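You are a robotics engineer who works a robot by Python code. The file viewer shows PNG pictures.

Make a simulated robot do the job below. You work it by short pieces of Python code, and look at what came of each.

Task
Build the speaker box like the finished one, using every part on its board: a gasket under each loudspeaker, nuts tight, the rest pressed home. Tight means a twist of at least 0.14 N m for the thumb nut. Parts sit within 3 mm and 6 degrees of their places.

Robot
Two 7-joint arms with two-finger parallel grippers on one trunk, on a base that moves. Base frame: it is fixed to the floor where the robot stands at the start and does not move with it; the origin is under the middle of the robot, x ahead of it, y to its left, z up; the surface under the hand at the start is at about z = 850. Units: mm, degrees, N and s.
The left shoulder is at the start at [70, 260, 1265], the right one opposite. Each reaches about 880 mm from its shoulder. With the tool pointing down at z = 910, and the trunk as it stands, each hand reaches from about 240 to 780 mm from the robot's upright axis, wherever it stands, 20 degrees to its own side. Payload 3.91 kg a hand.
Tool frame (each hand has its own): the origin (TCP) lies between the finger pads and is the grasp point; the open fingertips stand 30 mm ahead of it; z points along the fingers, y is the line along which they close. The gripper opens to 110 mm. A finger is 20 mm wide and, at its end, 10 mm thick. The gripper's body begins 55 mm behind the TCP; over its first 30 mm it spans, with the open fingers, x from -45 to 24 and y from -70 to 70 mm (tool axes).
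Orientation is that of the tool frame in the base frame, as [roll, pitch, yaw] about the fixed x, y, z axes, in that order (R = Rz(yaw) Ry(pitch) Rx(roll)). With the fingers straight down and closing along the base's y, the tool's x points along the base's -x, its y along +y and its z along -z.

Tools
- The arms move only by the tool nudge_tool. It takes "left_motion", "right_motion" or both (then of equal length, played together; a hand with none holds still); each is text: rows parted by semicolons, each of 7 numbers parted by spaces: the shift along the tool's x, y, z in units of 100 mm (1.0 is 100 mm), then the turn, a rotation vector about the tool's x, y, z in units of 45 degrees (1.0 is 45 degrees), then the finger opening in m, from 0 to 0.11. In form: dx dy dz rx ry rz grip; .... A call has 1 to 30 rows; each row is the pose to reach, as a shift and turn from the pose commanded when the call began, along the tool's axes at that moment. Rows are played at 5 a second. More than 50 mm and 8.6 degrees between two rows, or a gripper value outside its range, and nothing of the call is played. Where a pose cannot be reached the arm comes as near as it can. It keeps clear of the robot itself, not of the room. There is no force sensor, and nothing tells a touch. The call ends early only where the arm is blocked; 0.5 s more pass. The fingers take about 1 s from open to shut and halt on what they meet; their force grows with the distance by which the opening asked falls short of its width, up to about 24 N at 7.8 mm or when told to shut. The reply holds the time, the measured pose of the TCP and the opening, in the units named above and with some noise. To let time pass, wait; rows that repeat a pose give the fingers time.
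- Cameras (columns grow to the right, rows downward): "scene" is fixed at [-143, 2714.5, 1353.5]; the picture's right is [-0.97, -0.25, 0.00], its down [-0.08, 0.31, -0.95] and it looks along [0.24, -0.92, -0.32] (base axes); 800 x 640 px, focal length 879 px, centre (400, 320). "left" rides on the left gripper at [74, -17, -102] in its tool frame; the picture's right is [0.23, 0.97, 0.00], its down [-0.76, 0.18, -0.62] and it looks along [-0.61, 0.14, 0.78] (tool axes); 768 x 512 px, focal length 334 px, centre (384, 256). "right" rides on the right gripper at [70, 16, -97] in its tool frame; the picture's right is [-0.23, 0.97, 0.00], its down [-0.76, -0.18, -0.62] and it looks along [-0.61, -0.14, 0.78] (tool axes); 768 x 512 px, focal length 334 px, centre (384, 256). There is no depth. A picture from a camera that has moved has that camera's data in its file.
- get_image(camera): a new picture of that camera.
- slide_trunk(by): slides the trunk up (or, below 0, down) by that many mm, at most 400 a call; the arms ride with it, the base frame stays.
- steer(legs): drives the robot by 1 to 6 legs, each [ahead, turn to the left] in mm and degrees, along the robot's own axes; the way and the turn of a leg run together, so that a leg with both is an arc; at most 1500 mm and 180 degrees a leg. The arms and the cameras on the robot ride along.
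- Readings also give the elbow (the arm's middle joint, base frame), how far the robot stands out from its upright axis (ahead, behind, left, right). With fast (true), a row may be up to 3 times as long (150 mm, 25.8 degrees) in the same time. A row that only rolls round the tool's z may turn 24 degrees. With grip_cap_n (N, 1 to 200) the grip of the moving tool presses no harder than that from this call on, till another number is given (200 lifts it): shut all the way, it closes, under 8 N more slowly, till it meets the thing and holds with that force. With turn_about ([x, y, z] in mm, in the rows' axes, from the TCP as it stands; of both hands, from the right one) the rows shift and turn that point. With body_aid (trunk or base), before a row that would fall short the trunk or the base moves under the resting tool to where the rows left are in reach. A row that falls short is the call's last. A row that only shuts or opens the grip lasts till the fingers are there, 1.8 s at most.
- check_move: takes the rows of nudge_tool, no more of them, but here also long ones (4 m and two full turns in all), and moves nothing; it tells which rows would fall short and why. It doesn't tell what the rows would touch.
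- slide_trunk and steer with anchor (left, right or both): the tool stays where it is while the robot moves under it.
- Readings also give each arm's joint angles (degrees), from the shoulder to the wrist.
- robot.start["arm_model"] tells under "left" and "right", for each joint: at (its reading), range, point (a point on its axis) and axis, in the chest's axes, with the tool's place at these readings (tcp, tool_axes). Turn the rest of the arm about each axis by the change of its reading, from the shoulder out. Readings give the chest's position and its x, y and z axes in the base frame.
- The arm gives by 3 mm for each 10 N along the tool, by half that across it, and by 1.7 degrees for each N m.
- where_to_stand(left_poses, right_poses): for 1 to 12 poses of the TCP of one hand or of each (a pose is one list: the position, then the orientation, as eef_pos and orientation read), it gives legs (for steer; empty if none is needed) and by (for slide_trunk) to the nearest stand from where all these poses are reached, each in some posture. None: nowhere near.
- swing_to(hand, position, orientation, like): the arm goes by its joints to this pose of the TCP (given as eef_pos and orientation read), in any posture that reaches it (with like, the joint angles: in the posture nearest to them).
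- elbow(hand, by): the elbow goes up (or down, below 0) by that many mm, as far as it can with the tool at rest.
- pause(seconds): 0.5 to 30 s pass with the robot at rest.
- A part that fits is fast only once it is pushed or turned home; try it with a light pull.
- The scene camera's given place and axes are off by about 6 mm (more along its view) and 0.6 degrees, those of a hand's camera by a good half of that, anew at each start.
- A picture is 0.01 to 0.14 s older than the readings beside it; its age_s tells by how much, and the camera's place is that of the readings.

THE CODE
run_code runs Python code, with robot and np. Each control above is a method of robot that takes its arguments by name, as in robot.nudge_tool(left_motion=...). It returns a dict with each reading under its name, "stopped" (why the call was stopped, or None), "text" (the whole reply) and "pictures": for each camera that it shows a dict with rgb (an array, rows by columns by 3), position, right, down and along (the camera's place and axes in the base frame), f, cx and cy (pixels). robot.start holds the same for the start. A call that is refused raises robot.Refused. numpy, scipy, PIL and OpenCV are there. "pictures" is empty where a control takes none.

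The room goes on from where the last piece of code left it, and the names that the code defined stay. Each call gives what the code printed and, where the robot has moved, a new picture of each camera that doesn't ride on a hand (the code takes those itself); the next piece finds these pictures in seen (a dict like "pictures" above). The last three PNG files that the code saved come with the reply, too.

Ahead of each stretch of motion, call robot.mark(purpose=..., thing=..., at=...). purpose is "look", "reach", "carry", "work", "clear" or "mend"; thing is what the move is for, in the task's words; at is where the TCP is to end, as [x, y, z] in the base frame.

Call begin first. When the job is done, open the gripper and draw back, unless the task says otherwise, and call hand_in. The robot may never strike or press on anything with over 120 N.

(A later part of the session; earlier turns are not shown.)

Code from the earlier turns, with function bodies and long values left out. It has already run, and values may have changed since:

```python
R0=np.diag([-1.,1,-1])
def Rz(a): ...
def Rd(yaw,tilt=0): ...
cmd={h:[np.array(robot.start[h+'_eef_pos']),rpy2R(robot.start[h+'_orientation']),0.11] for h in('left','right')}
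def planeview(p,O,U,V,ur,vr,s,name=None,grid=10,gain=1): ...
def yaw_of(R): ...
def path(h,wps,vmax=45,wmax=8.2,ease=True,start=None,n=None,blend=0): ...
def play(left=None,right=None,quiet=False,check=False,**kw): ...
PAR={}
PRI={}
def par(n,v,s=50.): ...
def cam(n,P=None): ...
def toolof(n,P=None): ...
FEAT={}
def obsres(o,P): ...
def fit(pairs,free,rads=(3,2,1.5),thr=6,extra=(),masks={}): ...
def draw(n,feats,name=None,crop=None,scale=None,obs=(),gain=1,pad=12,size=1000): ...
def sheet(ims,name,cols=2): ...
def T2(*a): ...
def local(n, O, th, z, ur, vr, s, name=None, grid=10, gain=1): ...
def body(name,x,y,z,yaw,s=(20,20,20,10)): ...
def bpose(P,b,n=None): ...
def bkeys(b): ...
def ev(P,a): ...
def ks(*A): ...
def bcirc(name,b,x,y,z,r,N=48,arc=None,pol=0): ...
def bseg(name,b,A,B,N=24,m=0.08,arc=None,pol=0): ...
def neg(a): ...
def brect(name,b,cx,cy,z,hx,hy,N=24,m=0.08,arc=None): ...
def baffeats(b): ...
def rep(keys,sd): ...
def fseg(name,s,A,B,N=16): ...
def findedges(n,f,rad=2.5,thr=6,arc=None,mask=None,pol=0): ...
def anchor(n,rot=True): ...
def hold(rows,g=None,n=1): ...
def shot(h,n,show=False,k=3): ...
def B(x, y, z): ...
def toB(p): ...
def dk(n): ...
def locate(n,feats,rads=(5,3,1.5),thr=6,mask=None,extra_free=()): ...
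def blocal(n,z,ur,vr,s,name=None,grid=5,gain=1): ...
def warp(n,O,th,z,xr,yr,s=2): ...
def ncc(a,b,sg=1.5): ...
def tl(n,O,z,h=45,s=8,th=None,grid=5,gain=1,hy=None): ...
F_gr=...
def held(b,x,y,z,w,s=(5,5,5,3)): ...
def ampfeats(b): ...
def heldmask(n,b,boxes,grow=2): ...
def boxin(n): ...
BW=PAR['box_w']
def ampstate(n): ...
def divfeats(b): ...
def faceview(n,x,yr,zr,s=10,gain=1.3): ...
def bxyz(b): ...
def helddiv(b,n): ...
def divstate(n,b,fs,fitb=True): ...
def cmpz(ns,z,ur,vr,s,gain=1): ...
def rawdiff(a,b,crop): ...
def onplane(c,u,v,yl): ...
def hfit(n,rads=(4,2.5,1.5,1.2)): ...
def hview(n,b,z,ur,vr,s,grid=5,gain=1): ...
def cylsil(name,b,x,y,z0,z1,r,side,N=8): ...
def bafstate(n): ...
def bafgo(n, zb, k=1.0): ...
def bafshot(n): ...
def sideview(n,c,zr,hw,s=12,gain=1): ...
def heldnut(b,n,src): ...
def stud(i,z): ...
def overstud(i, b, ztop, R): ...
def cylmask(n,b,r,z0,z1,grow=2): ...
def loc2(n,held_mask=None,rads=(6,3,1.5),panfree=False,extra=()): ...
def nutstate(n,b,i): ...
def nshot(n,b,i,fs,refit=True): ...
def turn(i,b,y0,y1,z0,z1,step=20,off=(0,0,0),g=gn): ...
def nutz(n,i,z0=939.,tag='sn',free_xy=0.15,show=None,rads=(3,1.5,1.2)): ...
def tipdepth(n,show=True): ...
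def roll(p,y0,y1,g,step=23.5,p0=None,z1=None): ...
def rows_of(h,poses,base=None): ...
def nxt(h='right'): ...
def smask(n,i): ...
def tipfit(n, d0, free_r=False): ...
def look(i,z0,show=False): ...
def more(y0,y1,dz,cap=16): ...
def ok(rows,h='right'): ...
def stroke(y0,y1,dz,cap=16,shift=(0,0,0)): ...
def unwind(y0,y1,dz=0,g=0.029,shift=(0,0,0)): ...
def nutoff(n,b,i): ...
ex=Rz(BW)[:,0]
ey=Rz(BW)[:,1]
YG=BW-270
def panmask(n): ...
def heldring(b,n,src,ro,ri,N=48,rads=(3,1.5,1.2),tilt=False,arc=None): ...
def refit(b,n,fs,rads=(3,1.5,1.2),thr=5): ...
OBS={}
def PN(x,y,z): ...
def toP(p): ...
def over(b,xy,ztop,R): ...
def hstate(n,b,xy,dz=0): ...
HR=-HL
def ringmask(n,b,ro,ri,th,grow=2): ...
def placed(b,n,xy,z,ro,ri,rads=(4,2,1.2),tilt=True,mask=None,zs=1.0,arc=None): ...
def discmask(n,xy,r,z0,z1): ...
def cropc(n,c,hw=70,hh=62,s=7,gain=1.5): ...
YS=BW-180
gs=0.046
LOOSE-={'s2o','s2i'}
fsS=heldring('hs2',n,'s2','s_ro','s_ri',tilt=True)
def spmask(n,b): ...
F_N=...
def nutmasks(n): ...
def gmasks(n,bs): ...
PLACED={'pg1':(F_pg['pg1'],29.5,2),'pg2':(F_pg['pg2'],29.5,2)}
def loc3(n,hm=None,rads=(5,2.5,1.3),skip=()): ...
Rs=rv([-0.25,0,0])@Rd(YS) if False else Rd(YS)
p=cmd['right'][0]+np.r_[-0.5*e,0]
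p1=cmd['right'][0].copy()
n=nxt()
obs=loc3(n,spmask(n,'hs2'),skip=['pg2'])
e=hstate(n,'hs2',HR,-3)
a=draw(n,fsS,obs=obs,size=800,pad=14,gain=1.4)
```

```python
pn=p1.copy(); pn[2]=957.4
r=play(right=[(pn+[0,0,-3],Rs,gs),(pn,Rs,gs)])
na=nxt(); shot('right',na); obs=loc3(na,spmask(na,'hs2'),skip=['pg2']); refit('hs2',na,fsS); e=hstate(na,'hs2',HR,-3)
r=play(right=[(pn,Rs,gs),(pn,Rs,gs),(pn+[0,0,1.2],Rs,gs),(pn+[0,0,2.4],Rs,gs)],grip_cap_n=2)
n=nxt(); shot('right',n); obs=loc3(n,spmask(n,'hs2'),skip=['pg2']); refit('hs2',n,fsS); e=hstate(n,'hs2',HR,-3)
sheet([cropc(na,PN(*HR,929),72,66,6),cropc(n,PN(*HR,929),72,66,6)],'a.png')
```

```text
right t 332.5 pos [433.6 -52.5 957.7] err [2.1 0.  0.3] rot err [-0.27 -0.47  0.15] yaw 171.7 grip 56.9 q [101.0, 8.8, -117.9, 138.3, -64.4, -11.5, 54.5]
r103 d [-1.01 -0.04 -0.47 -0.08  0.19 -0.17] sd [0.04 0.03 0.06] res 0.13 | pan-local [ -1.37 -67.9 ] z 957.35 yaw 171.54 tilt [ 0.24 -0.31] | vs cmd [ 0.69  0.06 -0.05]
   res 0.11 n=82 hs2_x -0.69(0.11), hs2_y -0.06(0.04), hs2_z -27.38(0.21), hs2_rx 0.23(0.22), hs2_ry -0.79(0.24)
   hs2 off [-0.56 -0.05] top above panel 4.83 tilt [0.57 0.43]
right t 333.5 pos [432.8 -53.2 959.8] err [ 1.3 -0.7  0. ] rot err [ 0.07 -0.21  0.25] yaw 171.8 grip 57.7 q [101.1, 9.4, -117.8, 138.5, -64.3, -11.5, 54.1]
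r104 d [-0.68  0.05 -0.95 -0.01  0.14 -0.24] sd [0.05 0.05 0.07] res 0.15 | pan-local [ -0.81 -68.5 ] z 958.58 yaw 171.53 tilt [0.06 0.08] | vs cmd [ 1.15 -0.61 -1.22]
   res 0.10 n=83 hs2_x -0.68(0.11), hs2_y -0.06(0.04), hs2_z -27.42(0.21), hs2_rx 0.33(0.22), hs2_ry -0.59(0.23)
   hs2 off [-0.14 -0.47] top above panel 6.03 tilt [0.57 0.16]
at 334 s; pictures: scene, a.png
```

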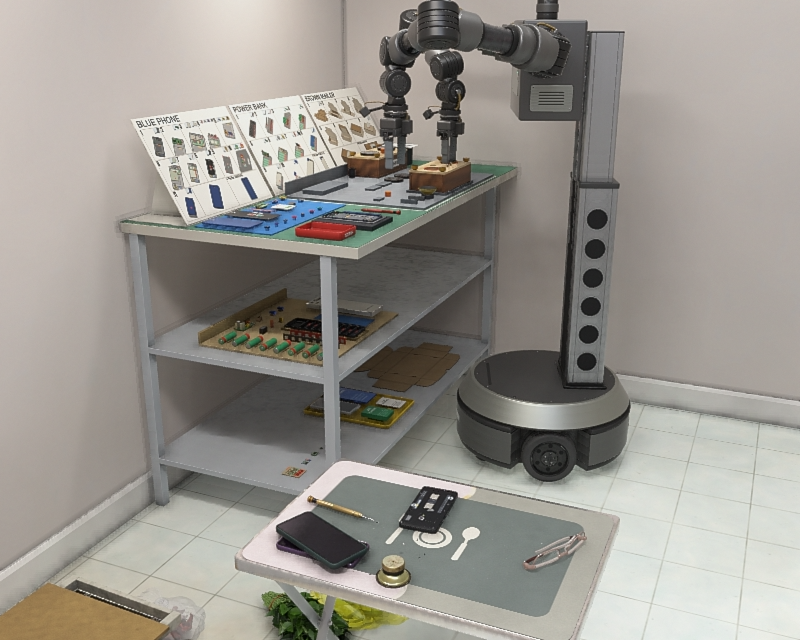

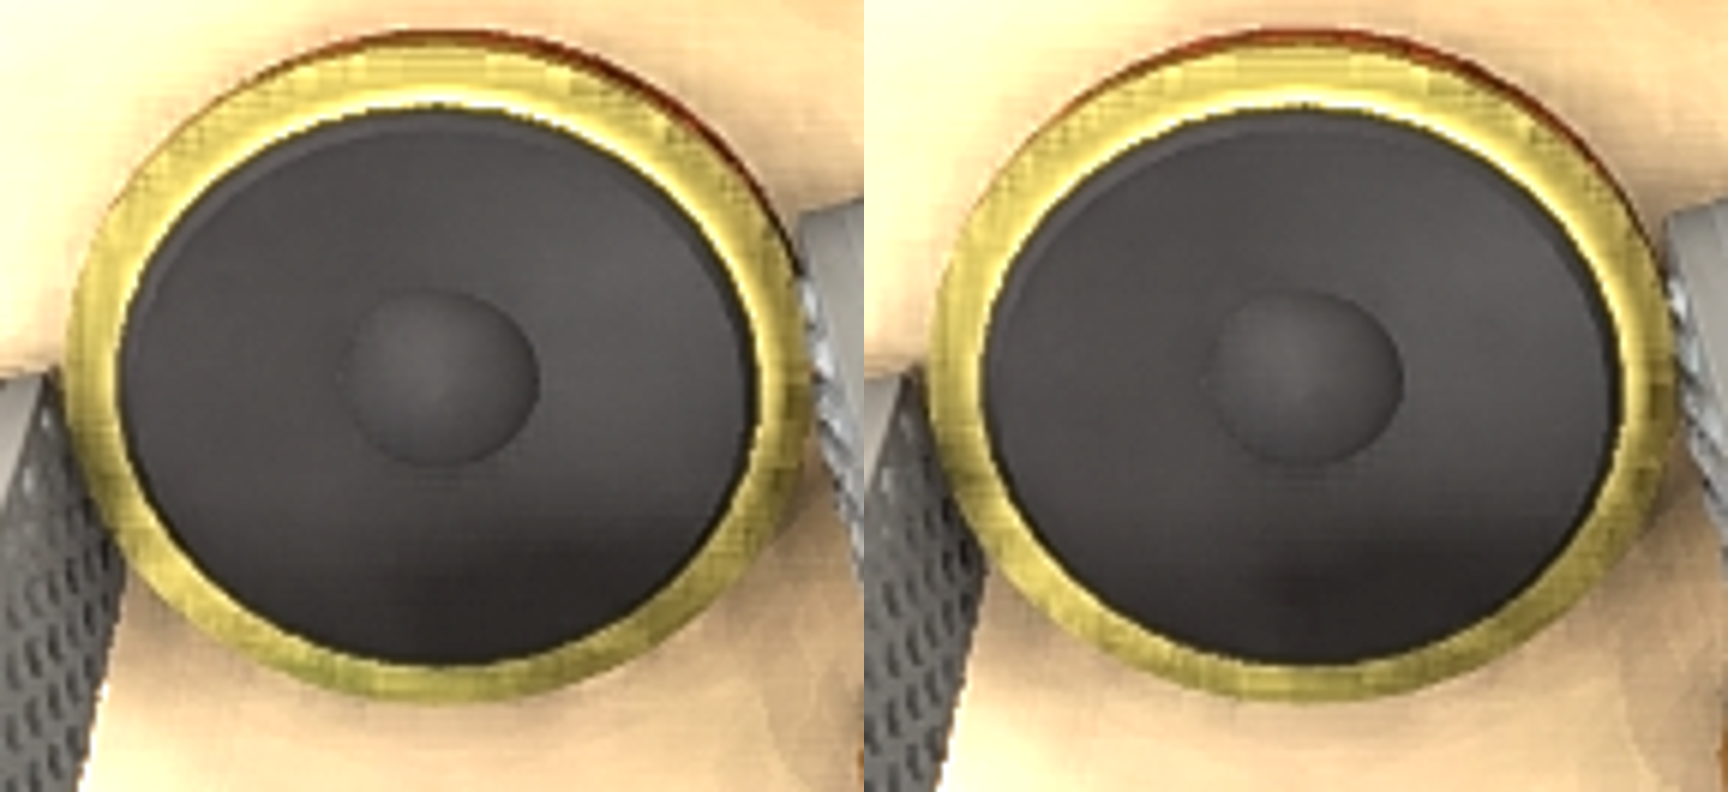

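```python
robot.mark(purpose='mend',thing='loudspeaker (right)',at=pn.tolist())
p=cmd['right'][0].copy(); q=p+[-0.2,0.3,0]; q[2]=957.9
r=play(right=[(p,Rs,gs),(p+[0,0,5],Rs,gs),(p+[0,0,11],Rs,gs),(q+[0,0,8],Rs,gs),(q+[0,0,3],Rs,gs),(q,Rs,gs)],grip_cap_n=200)
n=nxt(); shot('right',n); obs=loc3(n,spmask(n,'hs2'),skip=['pg2']); refit('hs2',n,fsS); e=hstate(n,'hs2',HR,-3)
if abs(bpose(PAR,'hs2',n)[0][2]-PAR['pan_z']-5.2)<1.2:
    r=play(right=[(q,Rs,0.064),(q+[0,0,6],Rs,0.064),(q+[0,0,6],Rs,0.049)])
    n=nxt(); shot('right',n); obs=loc3(n,discmask(n,HR,31,925,931),skip=['pg2']); fs=placed('ps2',n,HR,929.5,'s_ro','s_ri',zs=2,arc='far')
    sheet([draw(n,fs,obs=OBS[n],size=800,pad=14,gain=1.4),cropc(n,PN(*HR,929),72,66,6)],'a.png')
```

```text
right t 335.0 pos [433.3 -52.4 957.4] err [ 2.  -0.2 -0.5] rot err [ 0.07 -0.21  0.25] yaw 171.8 grip 56.9 q [100.8, 9.2, -117.6, 138.4, -64.6, -11.6, 54.3]
r105 d [-1.31  0.19  0.34  0.02  0.12 -0.19] sd [0.05 0.05 0.07] res 0.15 | pan-local [ -1.23 -67.94] z 958.25 yaw 171.53 tilt [0.12 0.09] | vs cmd [ 1.02 -0.3   0.35]
   res 0.11 n=83 hs2_x -0.63(0.11), hs2_y -0.07(0.04), hs2_z -27.55(0.21), hs2_rx 0.16(0.23), hs2_ry -3.35(0.26)
   hs2 off [-0.72  0.12] top above panel 5.56 tilt [ 3.21 -0.42]
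right t 336.2 pos [430.6 -51.8 963.1] err [-0.7  0.4 -0.8] rot err [ 0.06 -0.31  0.25] yaw 171.8 grip 49.2 q [101.5, 9.0, -117.1, 139.0, -64.7, -11.0, 55.2]
r106 d [-0.54 -0.81  0.39 -0.02  0.09 -0.23] sd [0.05 0.04 0.06] res 0.15 | pan-local [ -2.87 -68.08] z 963.31 yaw 171.53 tilt [0.21 0.05] | vs cmd [-0.62 -0.19 -0.59]
   ps2 res 0.09 n=73 off [-0.52 -0.02  3.97] sd [0.12 0.07 0.27 0.24 0.29] tilt [np.float64(0.1), np.float64(0.03)]
at 336 s; pictures: scene, a.png
```

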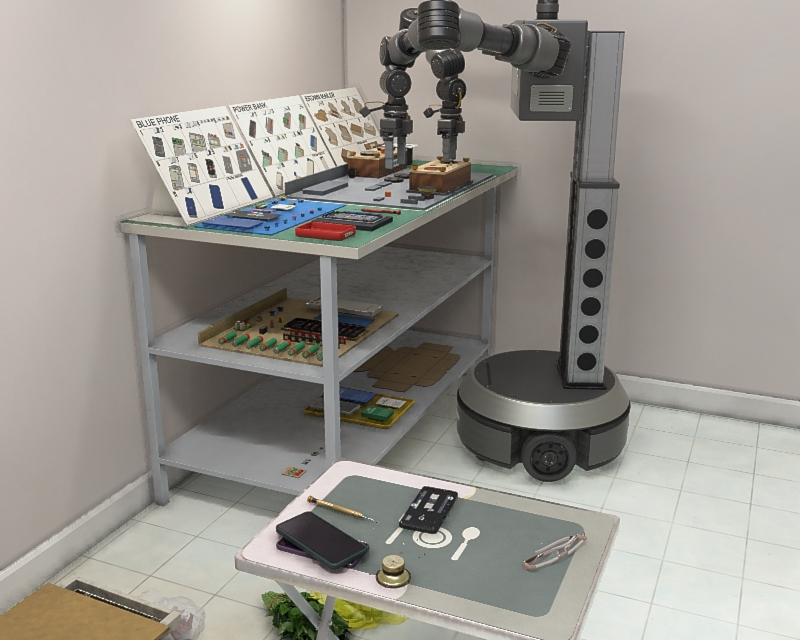

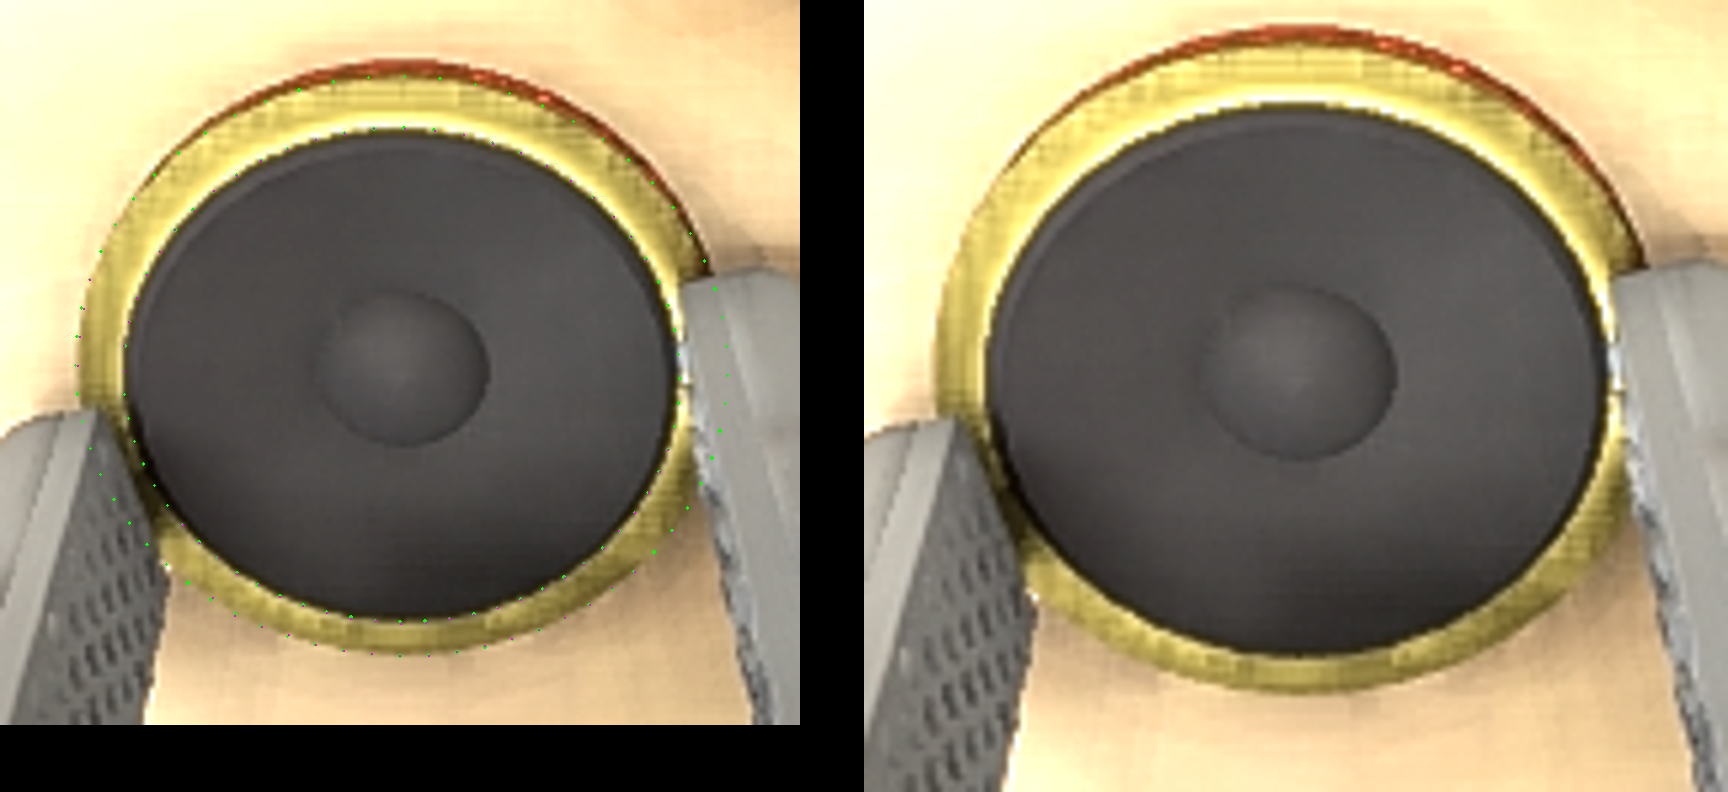

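```python
anchor(n); pc=PN(*(HR+[-0.5,0]),960.5)
robot.mark(purpose='work',thing='loudspeaker (right)',at=pc.tolist())
r=play(right=[(pc+[0,0,1],Rs,0.049),(pc+[0,0,-3],Rs,0.049),(pc+[0,0,-7],Rs,0.049),(pc+[0,0,-7],Rs,0.049)])
n=nxt(); shot('right',n); obs=loc3(n,discmask(n,HR,31,925,931),skip=['pg2']); fs=placed('ps2',n,HR,929.1,'s_ro','s_ri',zs=2,arc='far')
sheet([draw(n,fs,obs=OBS[n],size=800,pad=14,gain=1.4),cropc(n,PN(*HR,929),72,66,6)],'a.png')
```

```text
anchor right [-0.62 -0.19 -0.59] [ 0.05 -0.21 -0.02]
right t 337.1 pos [433.7 -52.  958.8] err [0.7 0.6 5.3] rot err [-0.01 -0.1   0.35] yaw 171.9 grip 49.2 q [100.8, 9.7, -117.3, 137.9, -64.6, -10.9, 53.3]
r107 d [-0.6  -0.12  0.75 -0.04  0.16 -0.21] sd [0.05 0.04 0.07] res 0.17 | pan-local [  0.09 -67.84] z 959.86 yaw 171.61 tilt [-0.04 -0.03] | vs cmd [0.6  0.01 6.36]
   ps2 res 0.11 n=70 off [-0.63  0.05  3.6 ] sd [0.14 0.08 0.29 0.23 0.3 ] tilt [np.float64(0.05), np.float64(0.03)]
at 337 s; pictures: scene, a.png
```

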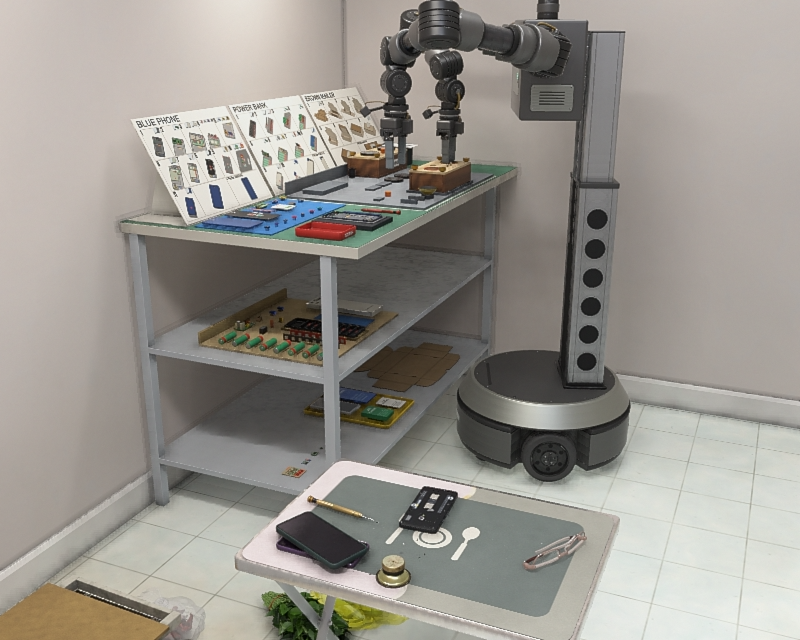

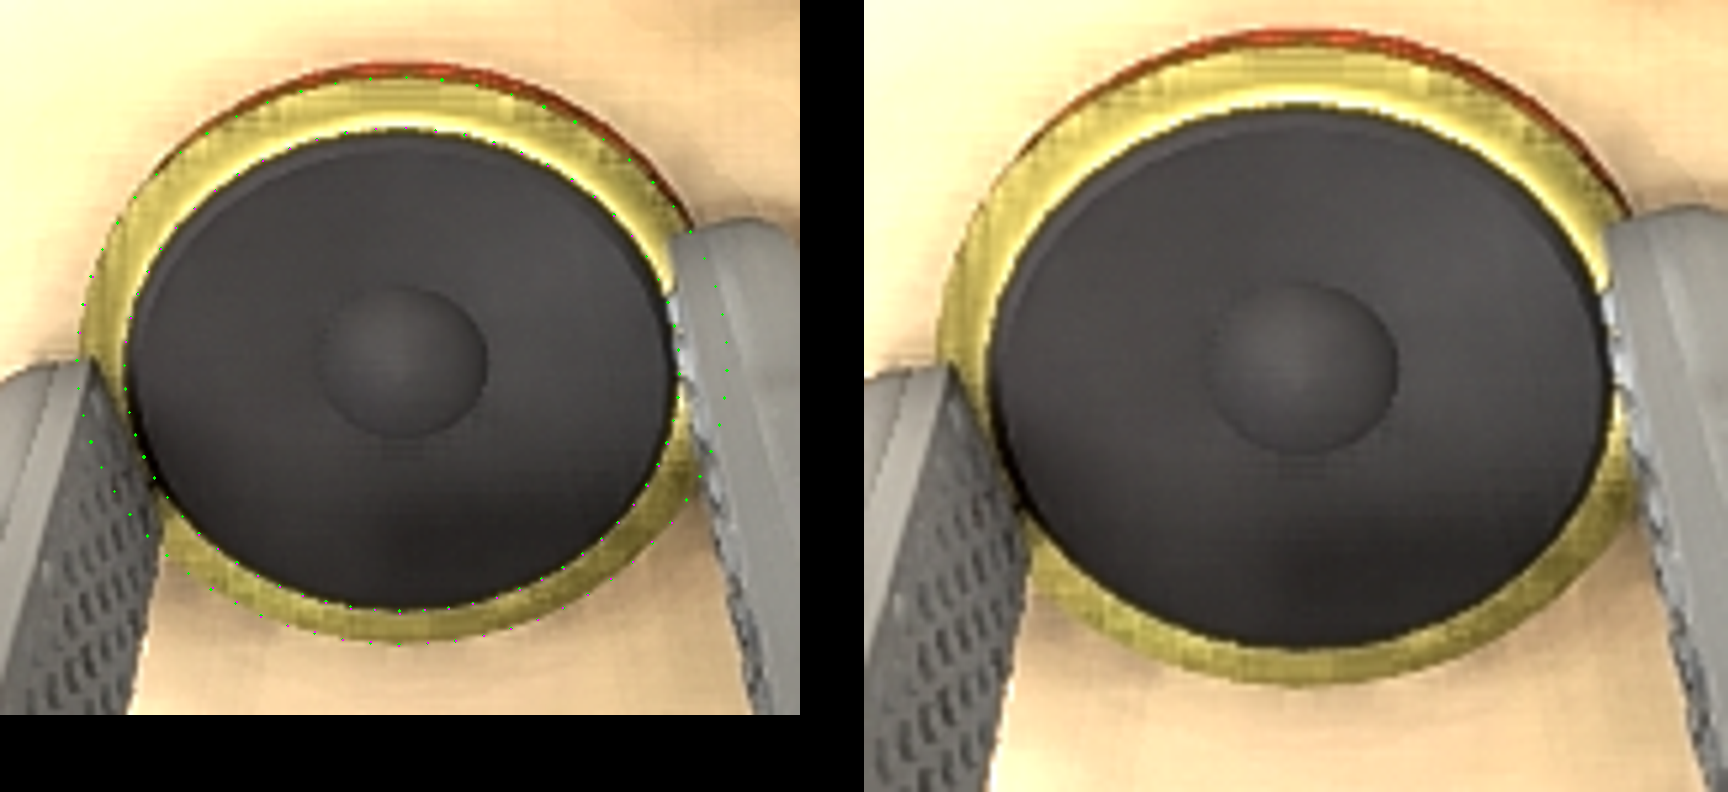

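```python
pn=pc.copy(); pn[2]=958.2
r=play(right=[(pc+[0,0,-2],Rs,0.049),(pc+[0,0,2.0],Rs,0.049),(pc+[0,0,2.0],Rs,0.063),(pn,Rs,0.063),(pn,Rs,0.063)])
na=nxt(); shot('right',na); obs=loc3(na,discmask(na,HR,31,925,931),skip=['pg2']); fs=placed('ps2',na,HR,929.1,'s_ro','s_ri',zs=2,arc='far')
r=play(right=[(pn,Rs,0.054)],grip_cap_n=2)
nb=nxt(); shot('right',nb); obs=loc3(nb,discmask(nb,HR,31,925,931),skip=['pg2']); fs=placed('ps2',nb,HR,929.1,'s_ro','s_ri',zs=2,arc='far')
r=play(right=[(pn+[0,0,1.5],Rs,0.054),(pn+[0,0,3],Rs,0.054)])
n=nxt(); shot('right',n); obs=loc3(n,discmask(n,HR,31,925,933),skip=['pg2']); fs=placed('ps2',n,HR,929.6,'s_ro','s_ri',zs=2,arc='far')
sheet([cropc(nb,PN(*HR,929),72,66,6),cropc(n,PN(*HR,929),72,66,6)],'a.png')
```

```text
right t 338.4 pos [432.7 -52.7 959. ] err [-0.3 -0.1  0.8] rot err [-0.1   0.01  0.35] yaw 171.9 grip 63.0 q [100.7, 9.5, -117.3, 138.1, -64.7, -11.1, 53.8]
r108 d [-0.39  0.02 -0.17  0.04  0.15 -0.22] sd [0.04 0.04 0.07] res 0.16 | pan-local [ -0.7  -67.55] z 958.83 yaw 171.64 tilt [-0.19  0.01] | vs cmd [-0.13  0.42  0.63]
   ps2 res 0.10 n=105 off [-0.71  0.37  3.48] sd [0.08 0.05 0.17 0.2  0.2 ] tilt [np.float64(0.04), np.float64(0.07)]
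right t 340.0 pos [433.7 -52.5 958. ] err [ 0.7  0.1 -0.2] rot err [-0.08  0.11 -0.05] yaw 171.5 grip 57.8 q [100.7, 9.6, -117.3, 138.0, -64.7, -11.0, 53.9]
r109 d [-0.92 -0.16  0.53  0.04  0.12 -0.19] sd [0.05 0.05 0.07] res 0.17 | pan-local [ -0.03 -67.85] z 958.35 yaw 171.28 tilt [-0.22 -0.03] | vs cmd [0.48 0.02 0.15]
   ps2 res 0.08 n=89 off [-0.66  0.19  3.42] sd [0.09 0.05 0.19 0.21 0.21] tilt [np.float64(0.07), np.float64(0.09)]
right t 341.1 pos [434.3 -52.5 960.9] err [ 1.3  0.1 -0.3] rot err [-0.1   0.01 -0.15] yaw 171.4 grip 53.6 q [101.1, 9.6, -117.0, 138.2, -64.8, -10.5, 54.1]
r110 d [-0.83 -0.31 -0.01 -0.02  0.16 -0.13] sd [0.05 0.05 0.07] res 0.15 | pan-local [  0.38 -67.63] z 961.44 yaw 171.27 tilt [-0.22 -0.07] | vs cmd [0.92 0.17 0.24]
   ps2 res 0.07 n=88 off [-0.54 -0.08  3.86] sd [0.1  0.05 0.19 0.21 0.21] tilt [np.float64(-0.01), np.float64(-0.05)]
at 341 s; pictures: scene, a.png
```

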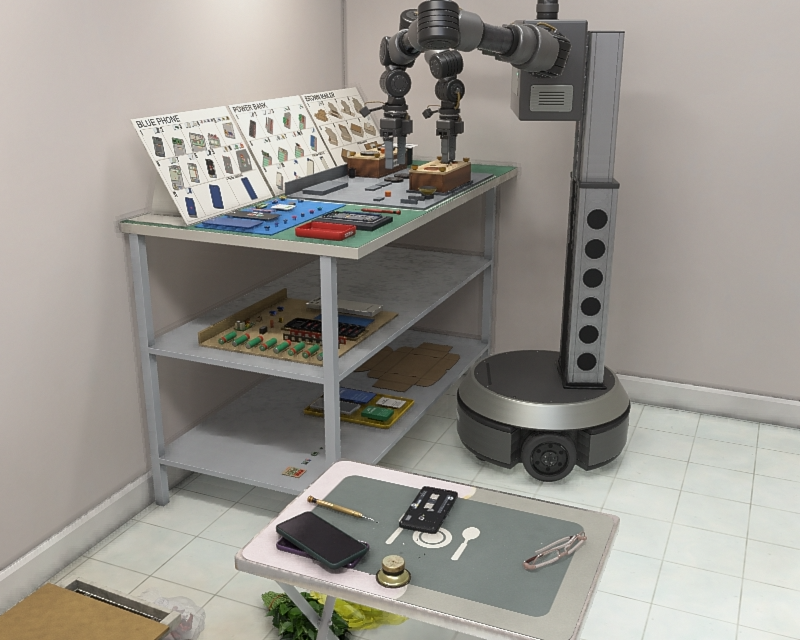

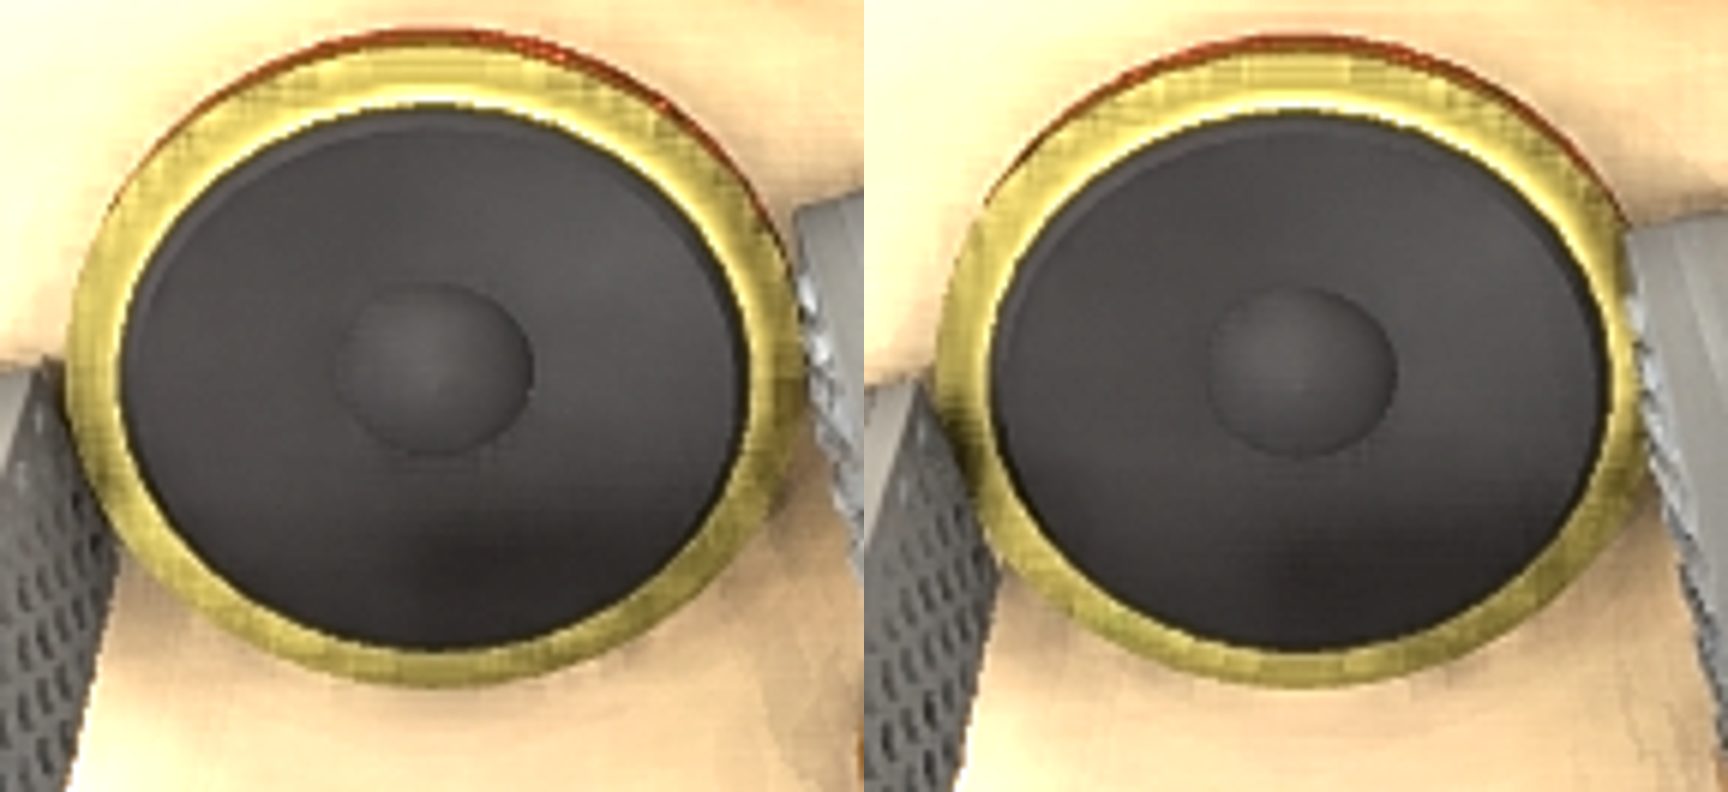

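```python
t=np.radians(np.r_[np.arange(-50,51,4),np.arange(130,231,4)])
def arcfeat(name,b,r,t,z=0):
    U=np.stack([np.cos(t),np.sin(t),0*t],1)@Rz(BW).T; Tn=np.stack([-np.sin(t),np.cos(t),0*t],1)@Rz(BW).T
    def fn(P,n):
        o,R=bpose(P,b,n); return o+ev(P,r)*U+[0,0,z],Tn
    FEAT[name]=dict(keys=bkeys(b)+ks(r),fn=fn,arc=None,pol=0,tool=False); return name
body('q',*PN(-0.5,-68,928.9),0)
fq=[arcfeat('qi','q','s_ri',t),arcfeat('qo','q','s_ro',np.radians(np.arange(130,231,4)))]
body('qg',*PN(-0.5,-68,925.2),0); fg=[arcfeat('qgo','qg','g_ro',np.radians(np.arange(-55,56,3)))]
for n_ in['r106','r107','r108','r109','r110']:
    for k,v,s_ in zip('xyz',PN(-0.5,-68,928.9),(2,2,2)): PAR['q_'+k]=v; PRI['q_'+k]=(v,s_)
    o4,sd=fit([(n_,f) for f in fq],['q_x','q_y','q_z'],rads=(2.5,1.3,1.2))
    for k,v,s_ in zip('xyz',PN(-0.5,-68,925.2),(2,2,0.01)): PAR['qg_'+k]=v; PRI['qg_'+k]=(v,s_)
    o5,sd2=fit([(n_,f) for f in fg],['qg_x','qg_y'],rads=(2,1.3,1.2))
    print(n_,'speaker',np.round(toP(bxyz('q'))-np.r_[HR,0],2),'gasket',np.round(toP(bxyz('qg'))[:2]-HR,2))
ims=[planeview(cam(n_),PN(*HR,928.8),ex,ey,(-36,36),(-36,36),8,grid=0) if False else cropc(n_,PN(HR[0]+26,HR[1],927),56,26,8,1.2) for n_ in['r106','r107','r108','r109','r110']]
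sheet(ims,'a.png',2)
```

```text
r106 speaker [-0.52 -0.01  3.97] gasket [-0.58 -0.29]
r107 speaker [-0.64  0.07  3.57] gasket [-0.62 -0.23]
r108 speaker [-0.63  0.36  3.6 ] gasket [-0.58  0.05]
r109 speaker [-0.62  0.17  3.48] gasket [-0.61 -0.05]
r110 speaker [-0.57 -0.08  3.77] gasket [-0.62 -0.16]
at 341 s; pictures: a.png
```

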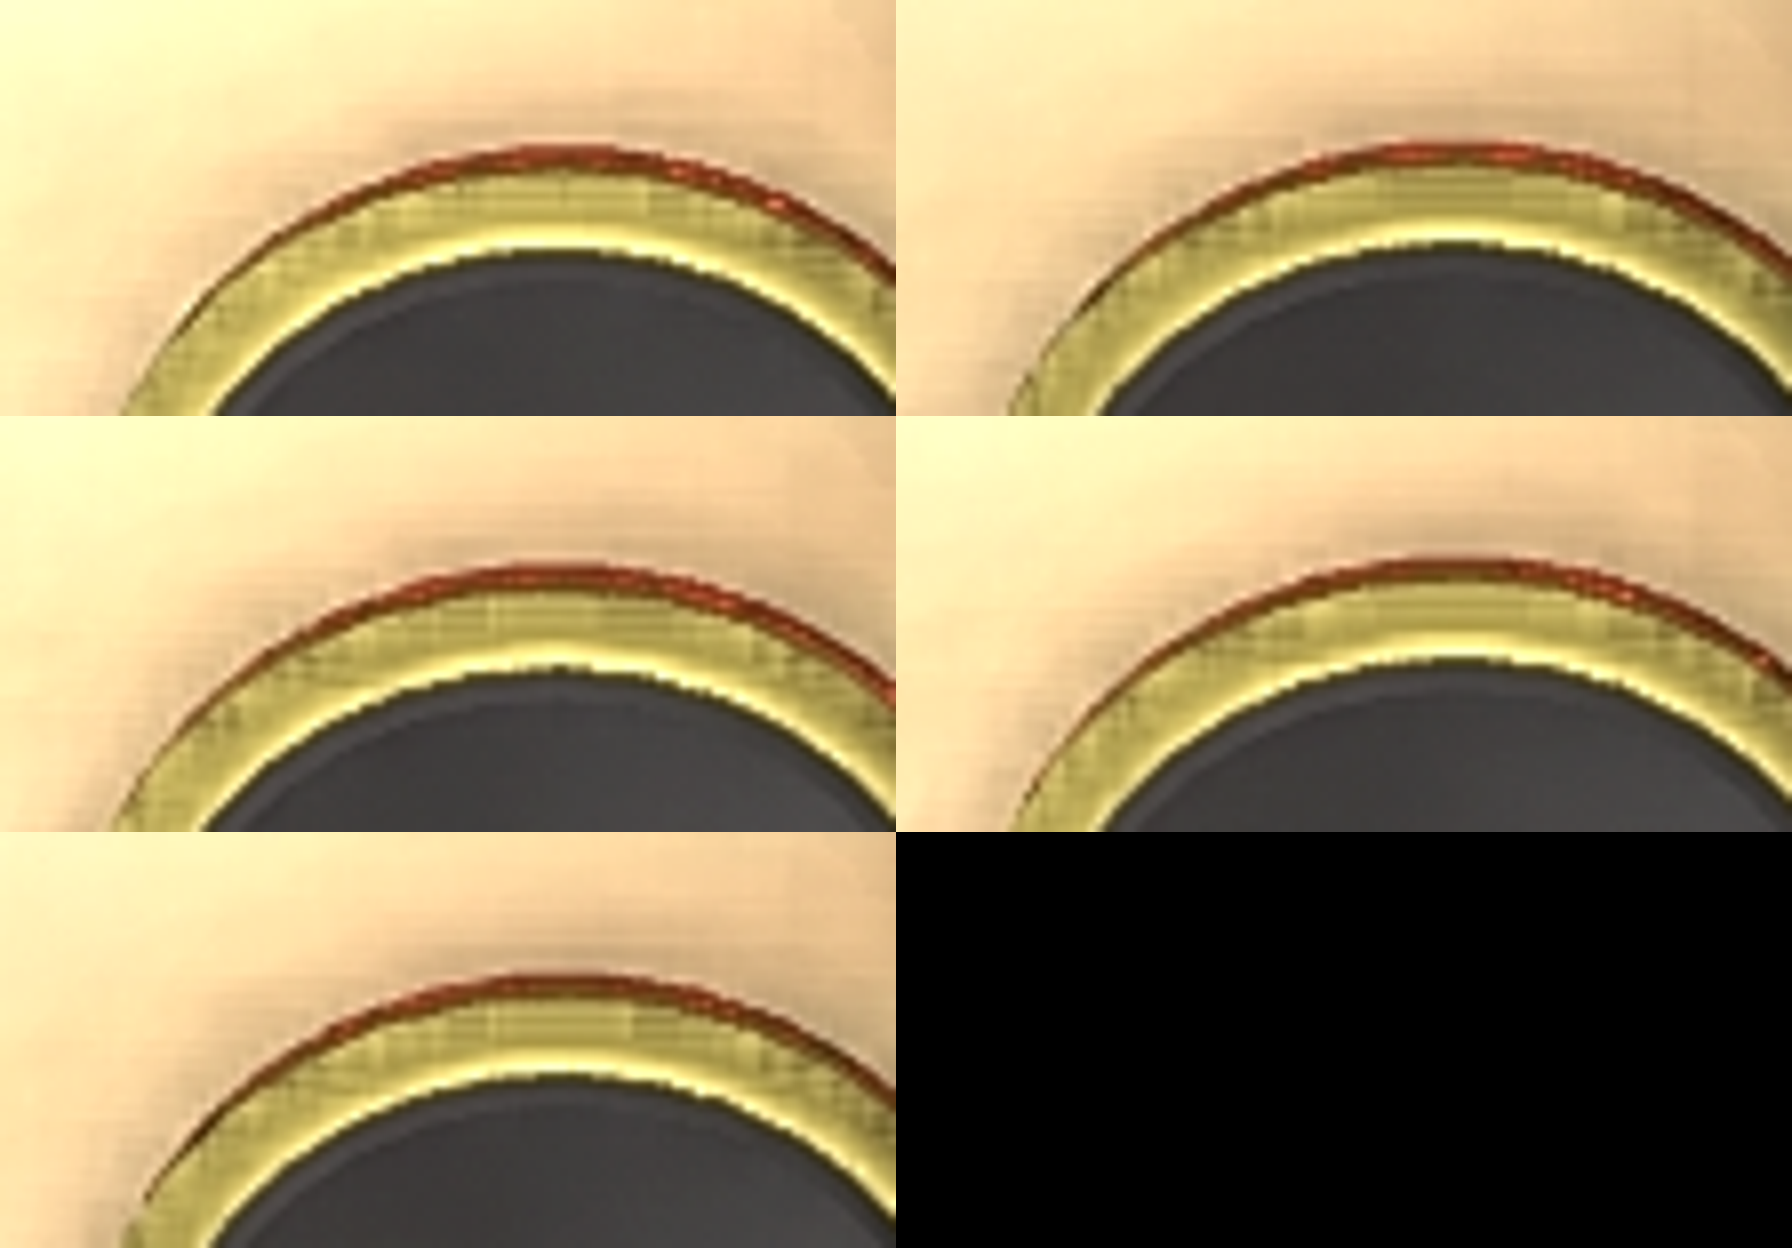

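```python
anchor(n); p0=cmd['right'][0].copy()
for k,v in zip('xyz',PN(HR[0]-0.55,HR[1]+0.05,928.9)): PAR['ps2_'+k]=v
PAR['ps2_rx']=PAR['ps2_ry']=0
PLACED.pop('pg2'); PLACED['ps2']=(['ps2o','ps2i'],29.6,4)
gR=bxyz('grR')+[0,0,26.0]; go2=0.076
rows=path('right',[(p0+[0,0,20],Rd(YS-6),0.060),(p0+(gR-p0)*[0.55,0.55,0]+[0,0,17],Rd(YS-45),go2),(gR+[-8,3,48],Rd(YG+12),go2),(gR+[0,0,20],Rd(YG),go2),(gR,Rd(YG),go2)],vmax=26,blend=0.7)
for p,R,g in rows: print(np.round(toB(p),0),round(yaw_of(R)),end='; ')
ok(rows)
robot.mark(purpose='reach',thing='grille (right)',at=gR.tolist())
r=play(right=rows,grip_cap_n=200)
n=nxt(); shot('right',n,show=True); obs=locate(n,F_gr+['kRo']); p,R=toolof(n); v=(R@R0).T@(bxyz('grR')-p); print('grR in hand',v)
```

```text
anchor right [0.92 0.17 0.24] [-0.08  0.22 -0.28]
[  1. -68. 973.] 168; [ 14. -72. 981.] 160; [ 33. -78. 980.] 153; [ 53. -84. 980.] 145; [ 72. -89. 979.] 137; [ 92. -95. 978.] 130; [ 110. -101.  973.] 122; [ 127. -106.  964.] 114; [ 143. -112.  955.] 106; [ 160. -117.  946.] 99; [ 173. -121.  933.] 91; [ 178. -122.  915.] 83; [ 180. -122.  900.] 82; [ 180. -122.  892.] 82; right t 344.3 pos [ 604.9 -131.8  891.4] err [ 1.3  1.2 -0.2] rot err [ 0.14 -0.42  0.15] yaw 81.7 grip 75.1 q [93.5, 30.0, -122.5, 107.3, -59.4, -6.1, 95.0]
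r111 d [-0.81 -0.47  1.2   0.08  0.    0.01] sd [0.07 0.11 0.14 0.08 0.09 0.06] res 0.11 | box-local [ 180.66 -121.92  892.35] yaw 90.23 tilt [0.37 0.22] | vs cmd [0.63 0.32 0.7 ]
grR in hand [ -0.53145861   0.73689202 -26.69311859]
at 344 s; pictures: scene, r111.png
```

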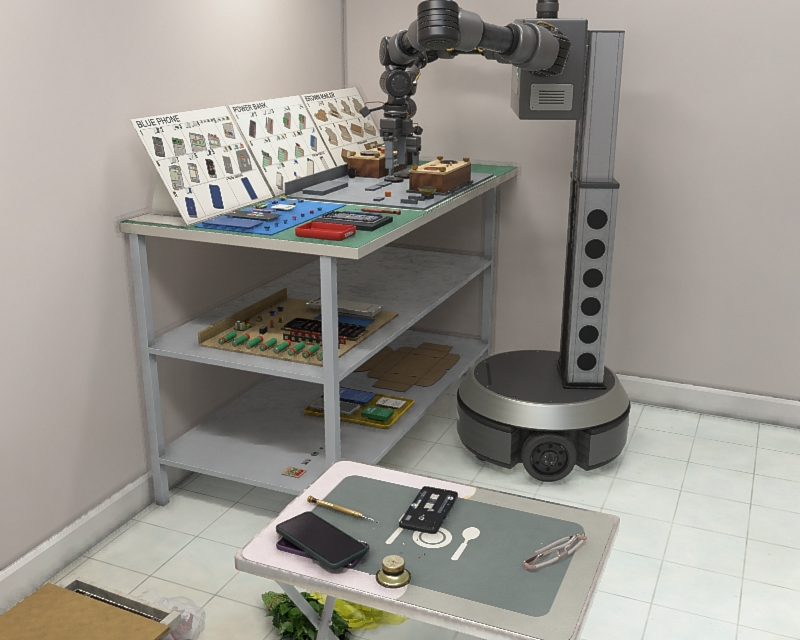

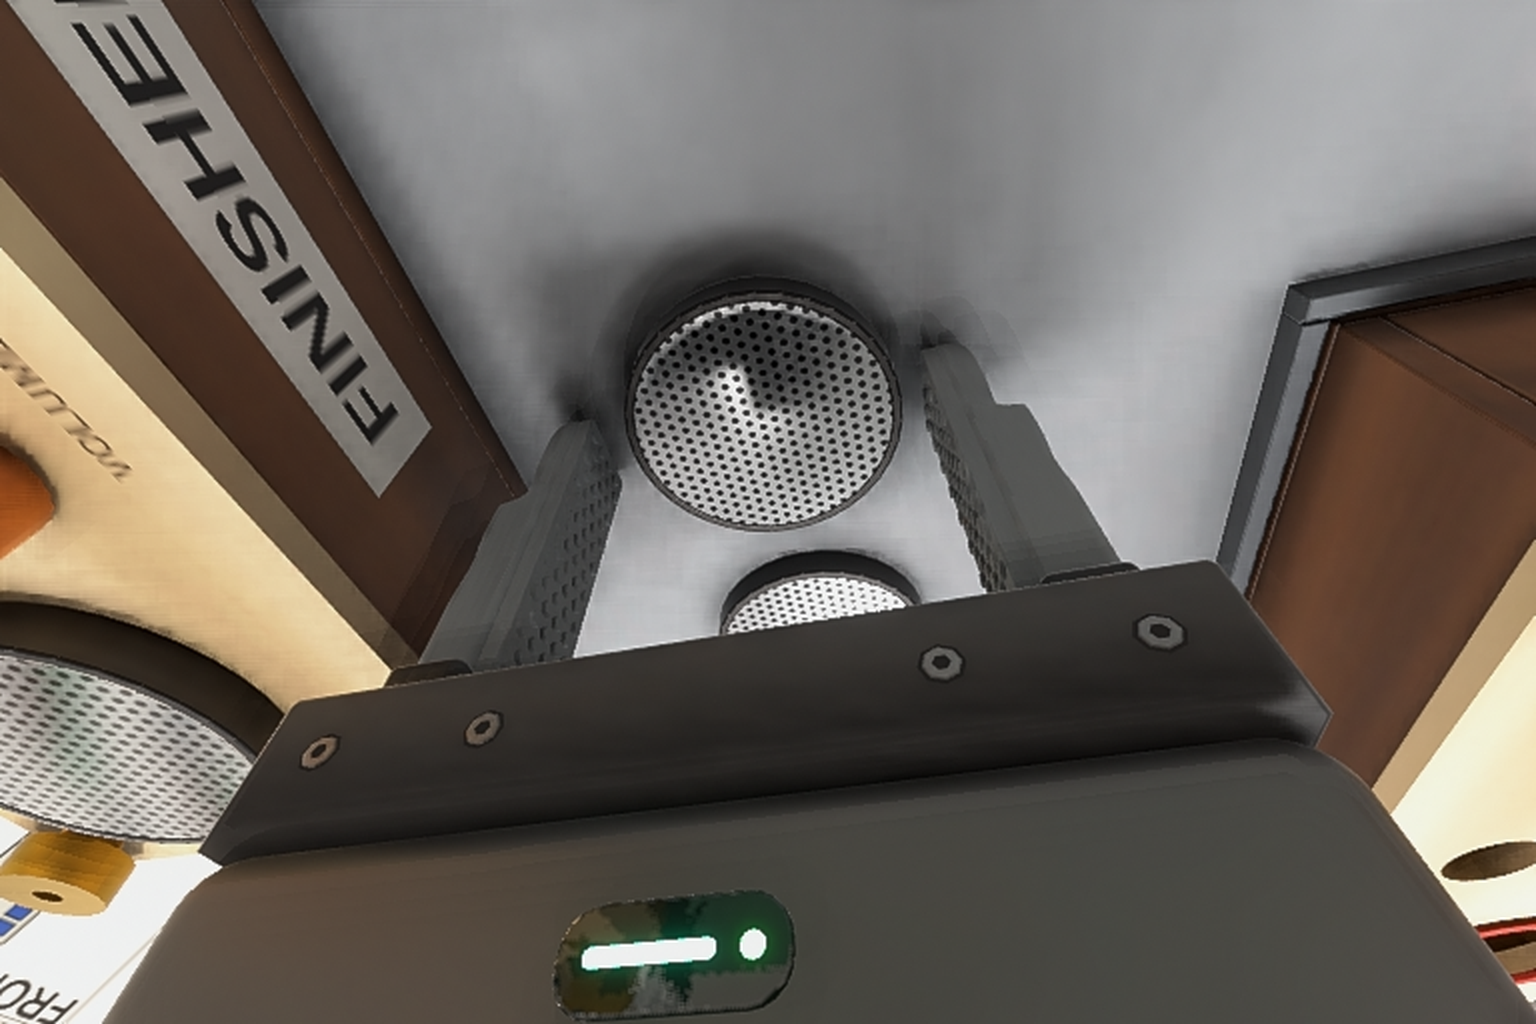

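```python
anchor(n); pg=bxyz('grR')+[0,0,25.6]; gg=0.052
r=play(right=[(pg,Rd(YG),0.072),(pg,Rd(YG),gg)],grip_cap_n=200)
LOOSE-={'grRo','grRb'}
n=nxt(); shot('right',n); obs=locate(n,['grLo','grLb','grRo','grRb'],rads=(3,1.5))
def heldgr(b,n,src):
    p,R=toolof(n); v=(R@R0).T@(bxyz(src)-p); held(b,v[0],v[1],v[2],0,s=(2,2,1,1)); par(b+'_rx',0,0.7); par(b+'_ry',0,2)
    fs=[bcirc(b+'o',b,0,0,0,'gr_r',64,'far'),bcirc(b+'b',b,0,0,neg('gr_h') if callable(neg) else -8.49,'gr_r',64,'near')]
    print('prior',np.round(v,2)); return fs
print(FEAT['grRo']['arc'],FEAT['grRb']['arc'],FEAT['grRb']['keys'],FEAT['grRo']['pol'],FEAT['grRb']['pol'])
a=draw(n,['grRo','grRb'],'a.png',obs=obs,size=1000,pad=14,gain=1.5)
```

```text
anchor right [0.63 0.32 0.7 ] [ 0.22 -0.37  0.23]
right t 345.0 pos [ 604.7 -131.5  891.4] err [1.1 1.5 0.2] rot err [0.03 0.2  0.25] yaw 81.8 grip 63.0 q [93.5, 30.0, -122.5, 106.9, -59.5, -5.5, 94.6]
r112 d [-1.1  -0.95  0.31  0.04  0.05 -0.14] sd [0.08 0.12 0.18 0.08 0.09 0.06] res 0.13 | box-local [ 180.22 -122.63  891.81] yaw 90.13 tilt [-0.28  0.08] | vs cmd [ 0.1  -0.32  0.56]
far near ['grR_x', 'grR_y', 'grR_z', 'grR_w', 'gr_h', 'gr_r'] -1 -1
at 345 s; pictures: scene, a.png
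```

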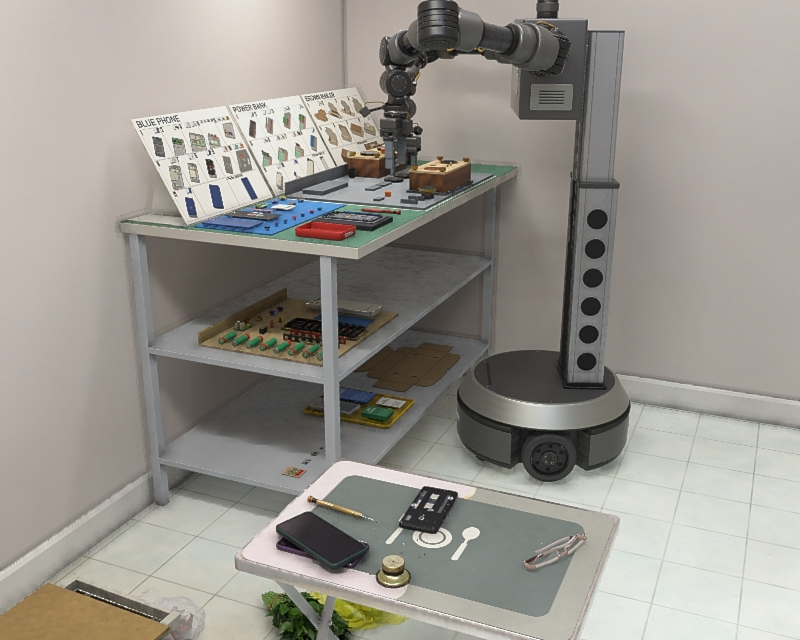

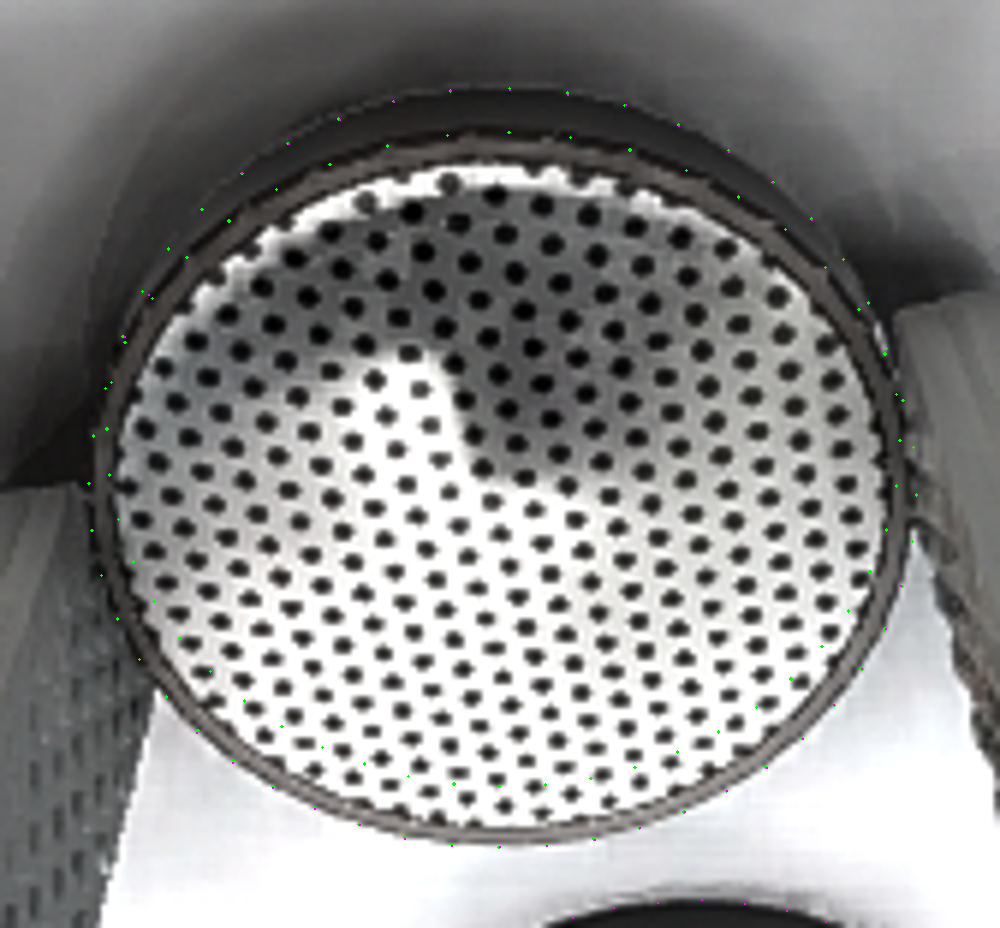

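```python
def heldgr(b,n,src):
    p,R=toolof(n); v=(R@R0).T@(bxyz(src)-p); held(b,v[0],0,v[2],0,s=(1.5,0.5,0.5,1)); par(b+'_rx',0,0.5); par(b+'_ry',0,2)
    fs=[bcirc(b+'o',b,0,0,0,'gr_r',64,'far',pol=-1),bcirc(b+'b',b,0,0,'-gr_h','gr_r',64,'near',pol=-1)]
    print('prior',np.round(v,2)); return fs
fsR=heldgr('hgR',n,'grR'); anchor(n)
pg=cmd['right'][0].copy(); TR=HR+[-0.55,0.05]
tg=over('hgR',TR+[1,0],941.5,Rd(YG))
rows=path('right',[(pg+[0,0,45],Rd(YG),gg),(pg+(tg-pg)*[0.22,0.22,0]+[0,0,94],Rd(YG),gg),(tg+[5,-2,19],Rd(YG),gg),(tg,Rd(YG),gg)],vmax=25,blend=0.55)
for p,R,g in rows: print(np.round(toB(p),0),end='; ')
ok(rows)
robot.mark(purpose='carry',thing='grille (right)',at=(tg-[0,0,8]).tolist())
r=play(right=rows)
def grmask(n,b): return cylmask(n,b,32.3,-8.6,0)
n=nxt(); shot('right',n,show=True); obs=loc3(n,grmask(n,'hgR'),skip=['ps2']); refit('hgR',n,fsR); e=hstate(n,'hgR',TR,-8.5)
draw(n,fsR+F_N+['ps2o','pan_p'],'a.png',obs=obs+OBS[n],crop=(190,40,540,330),scale=3.5)
```

```text
prior [  0.28   0.01 -26.16]
anchor right [ 0.1  -0.32  0.56] [0.08 0.28 0.13]
[ 180. -123.  903.]; [ 180. -123.  927.]; [ 172. -120.  947.]; [ 158. -116.  965.]; [ 142. -111.  981.]; [ 122. -105.  986.]; [100. -98. 986.]; [ 77. -91. 986.]; [ 55. -84. 986.]; [ 33. -78. 986.]; [ 12. -71. 985.]; [  3. -69. 976.]; [  0. -68. 968.]; right t 348.1 pos [433.5 -51.1 966.3] err [-0.4  1.9 -1.4] rot err [-0.4   0.06 -0.15] yaw 81.4 grip 63.0 q [100.2, 9.9, -114.9, 138.3, -67.0, -9.6, 144.9]
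r113 d [-1.07 -0.08 -0.7  -0.08 -0.13 -0.11] sd [0.04 0.05 0.08] res 0.16 | pan-local [ -1.05 -66.62] z 965.36 yaw 81.25 tilt [ 0.08 -0.44] | vs cmd [-1.25  1.77 -2.3 ]
   res 0.11 n=45 hgR_x 0.29(0.13), hgR_y -0.24(0.11), hgR_z -25.97(0.28), hgR_rx 0.04(0.33), hgR_ry 0.48(0.38)
   hgR off [-0.18  1.24] top above panel 14.24 tilt [0.03 0.91]
at 348 s; pictures: scene, r113.png, a.png
```

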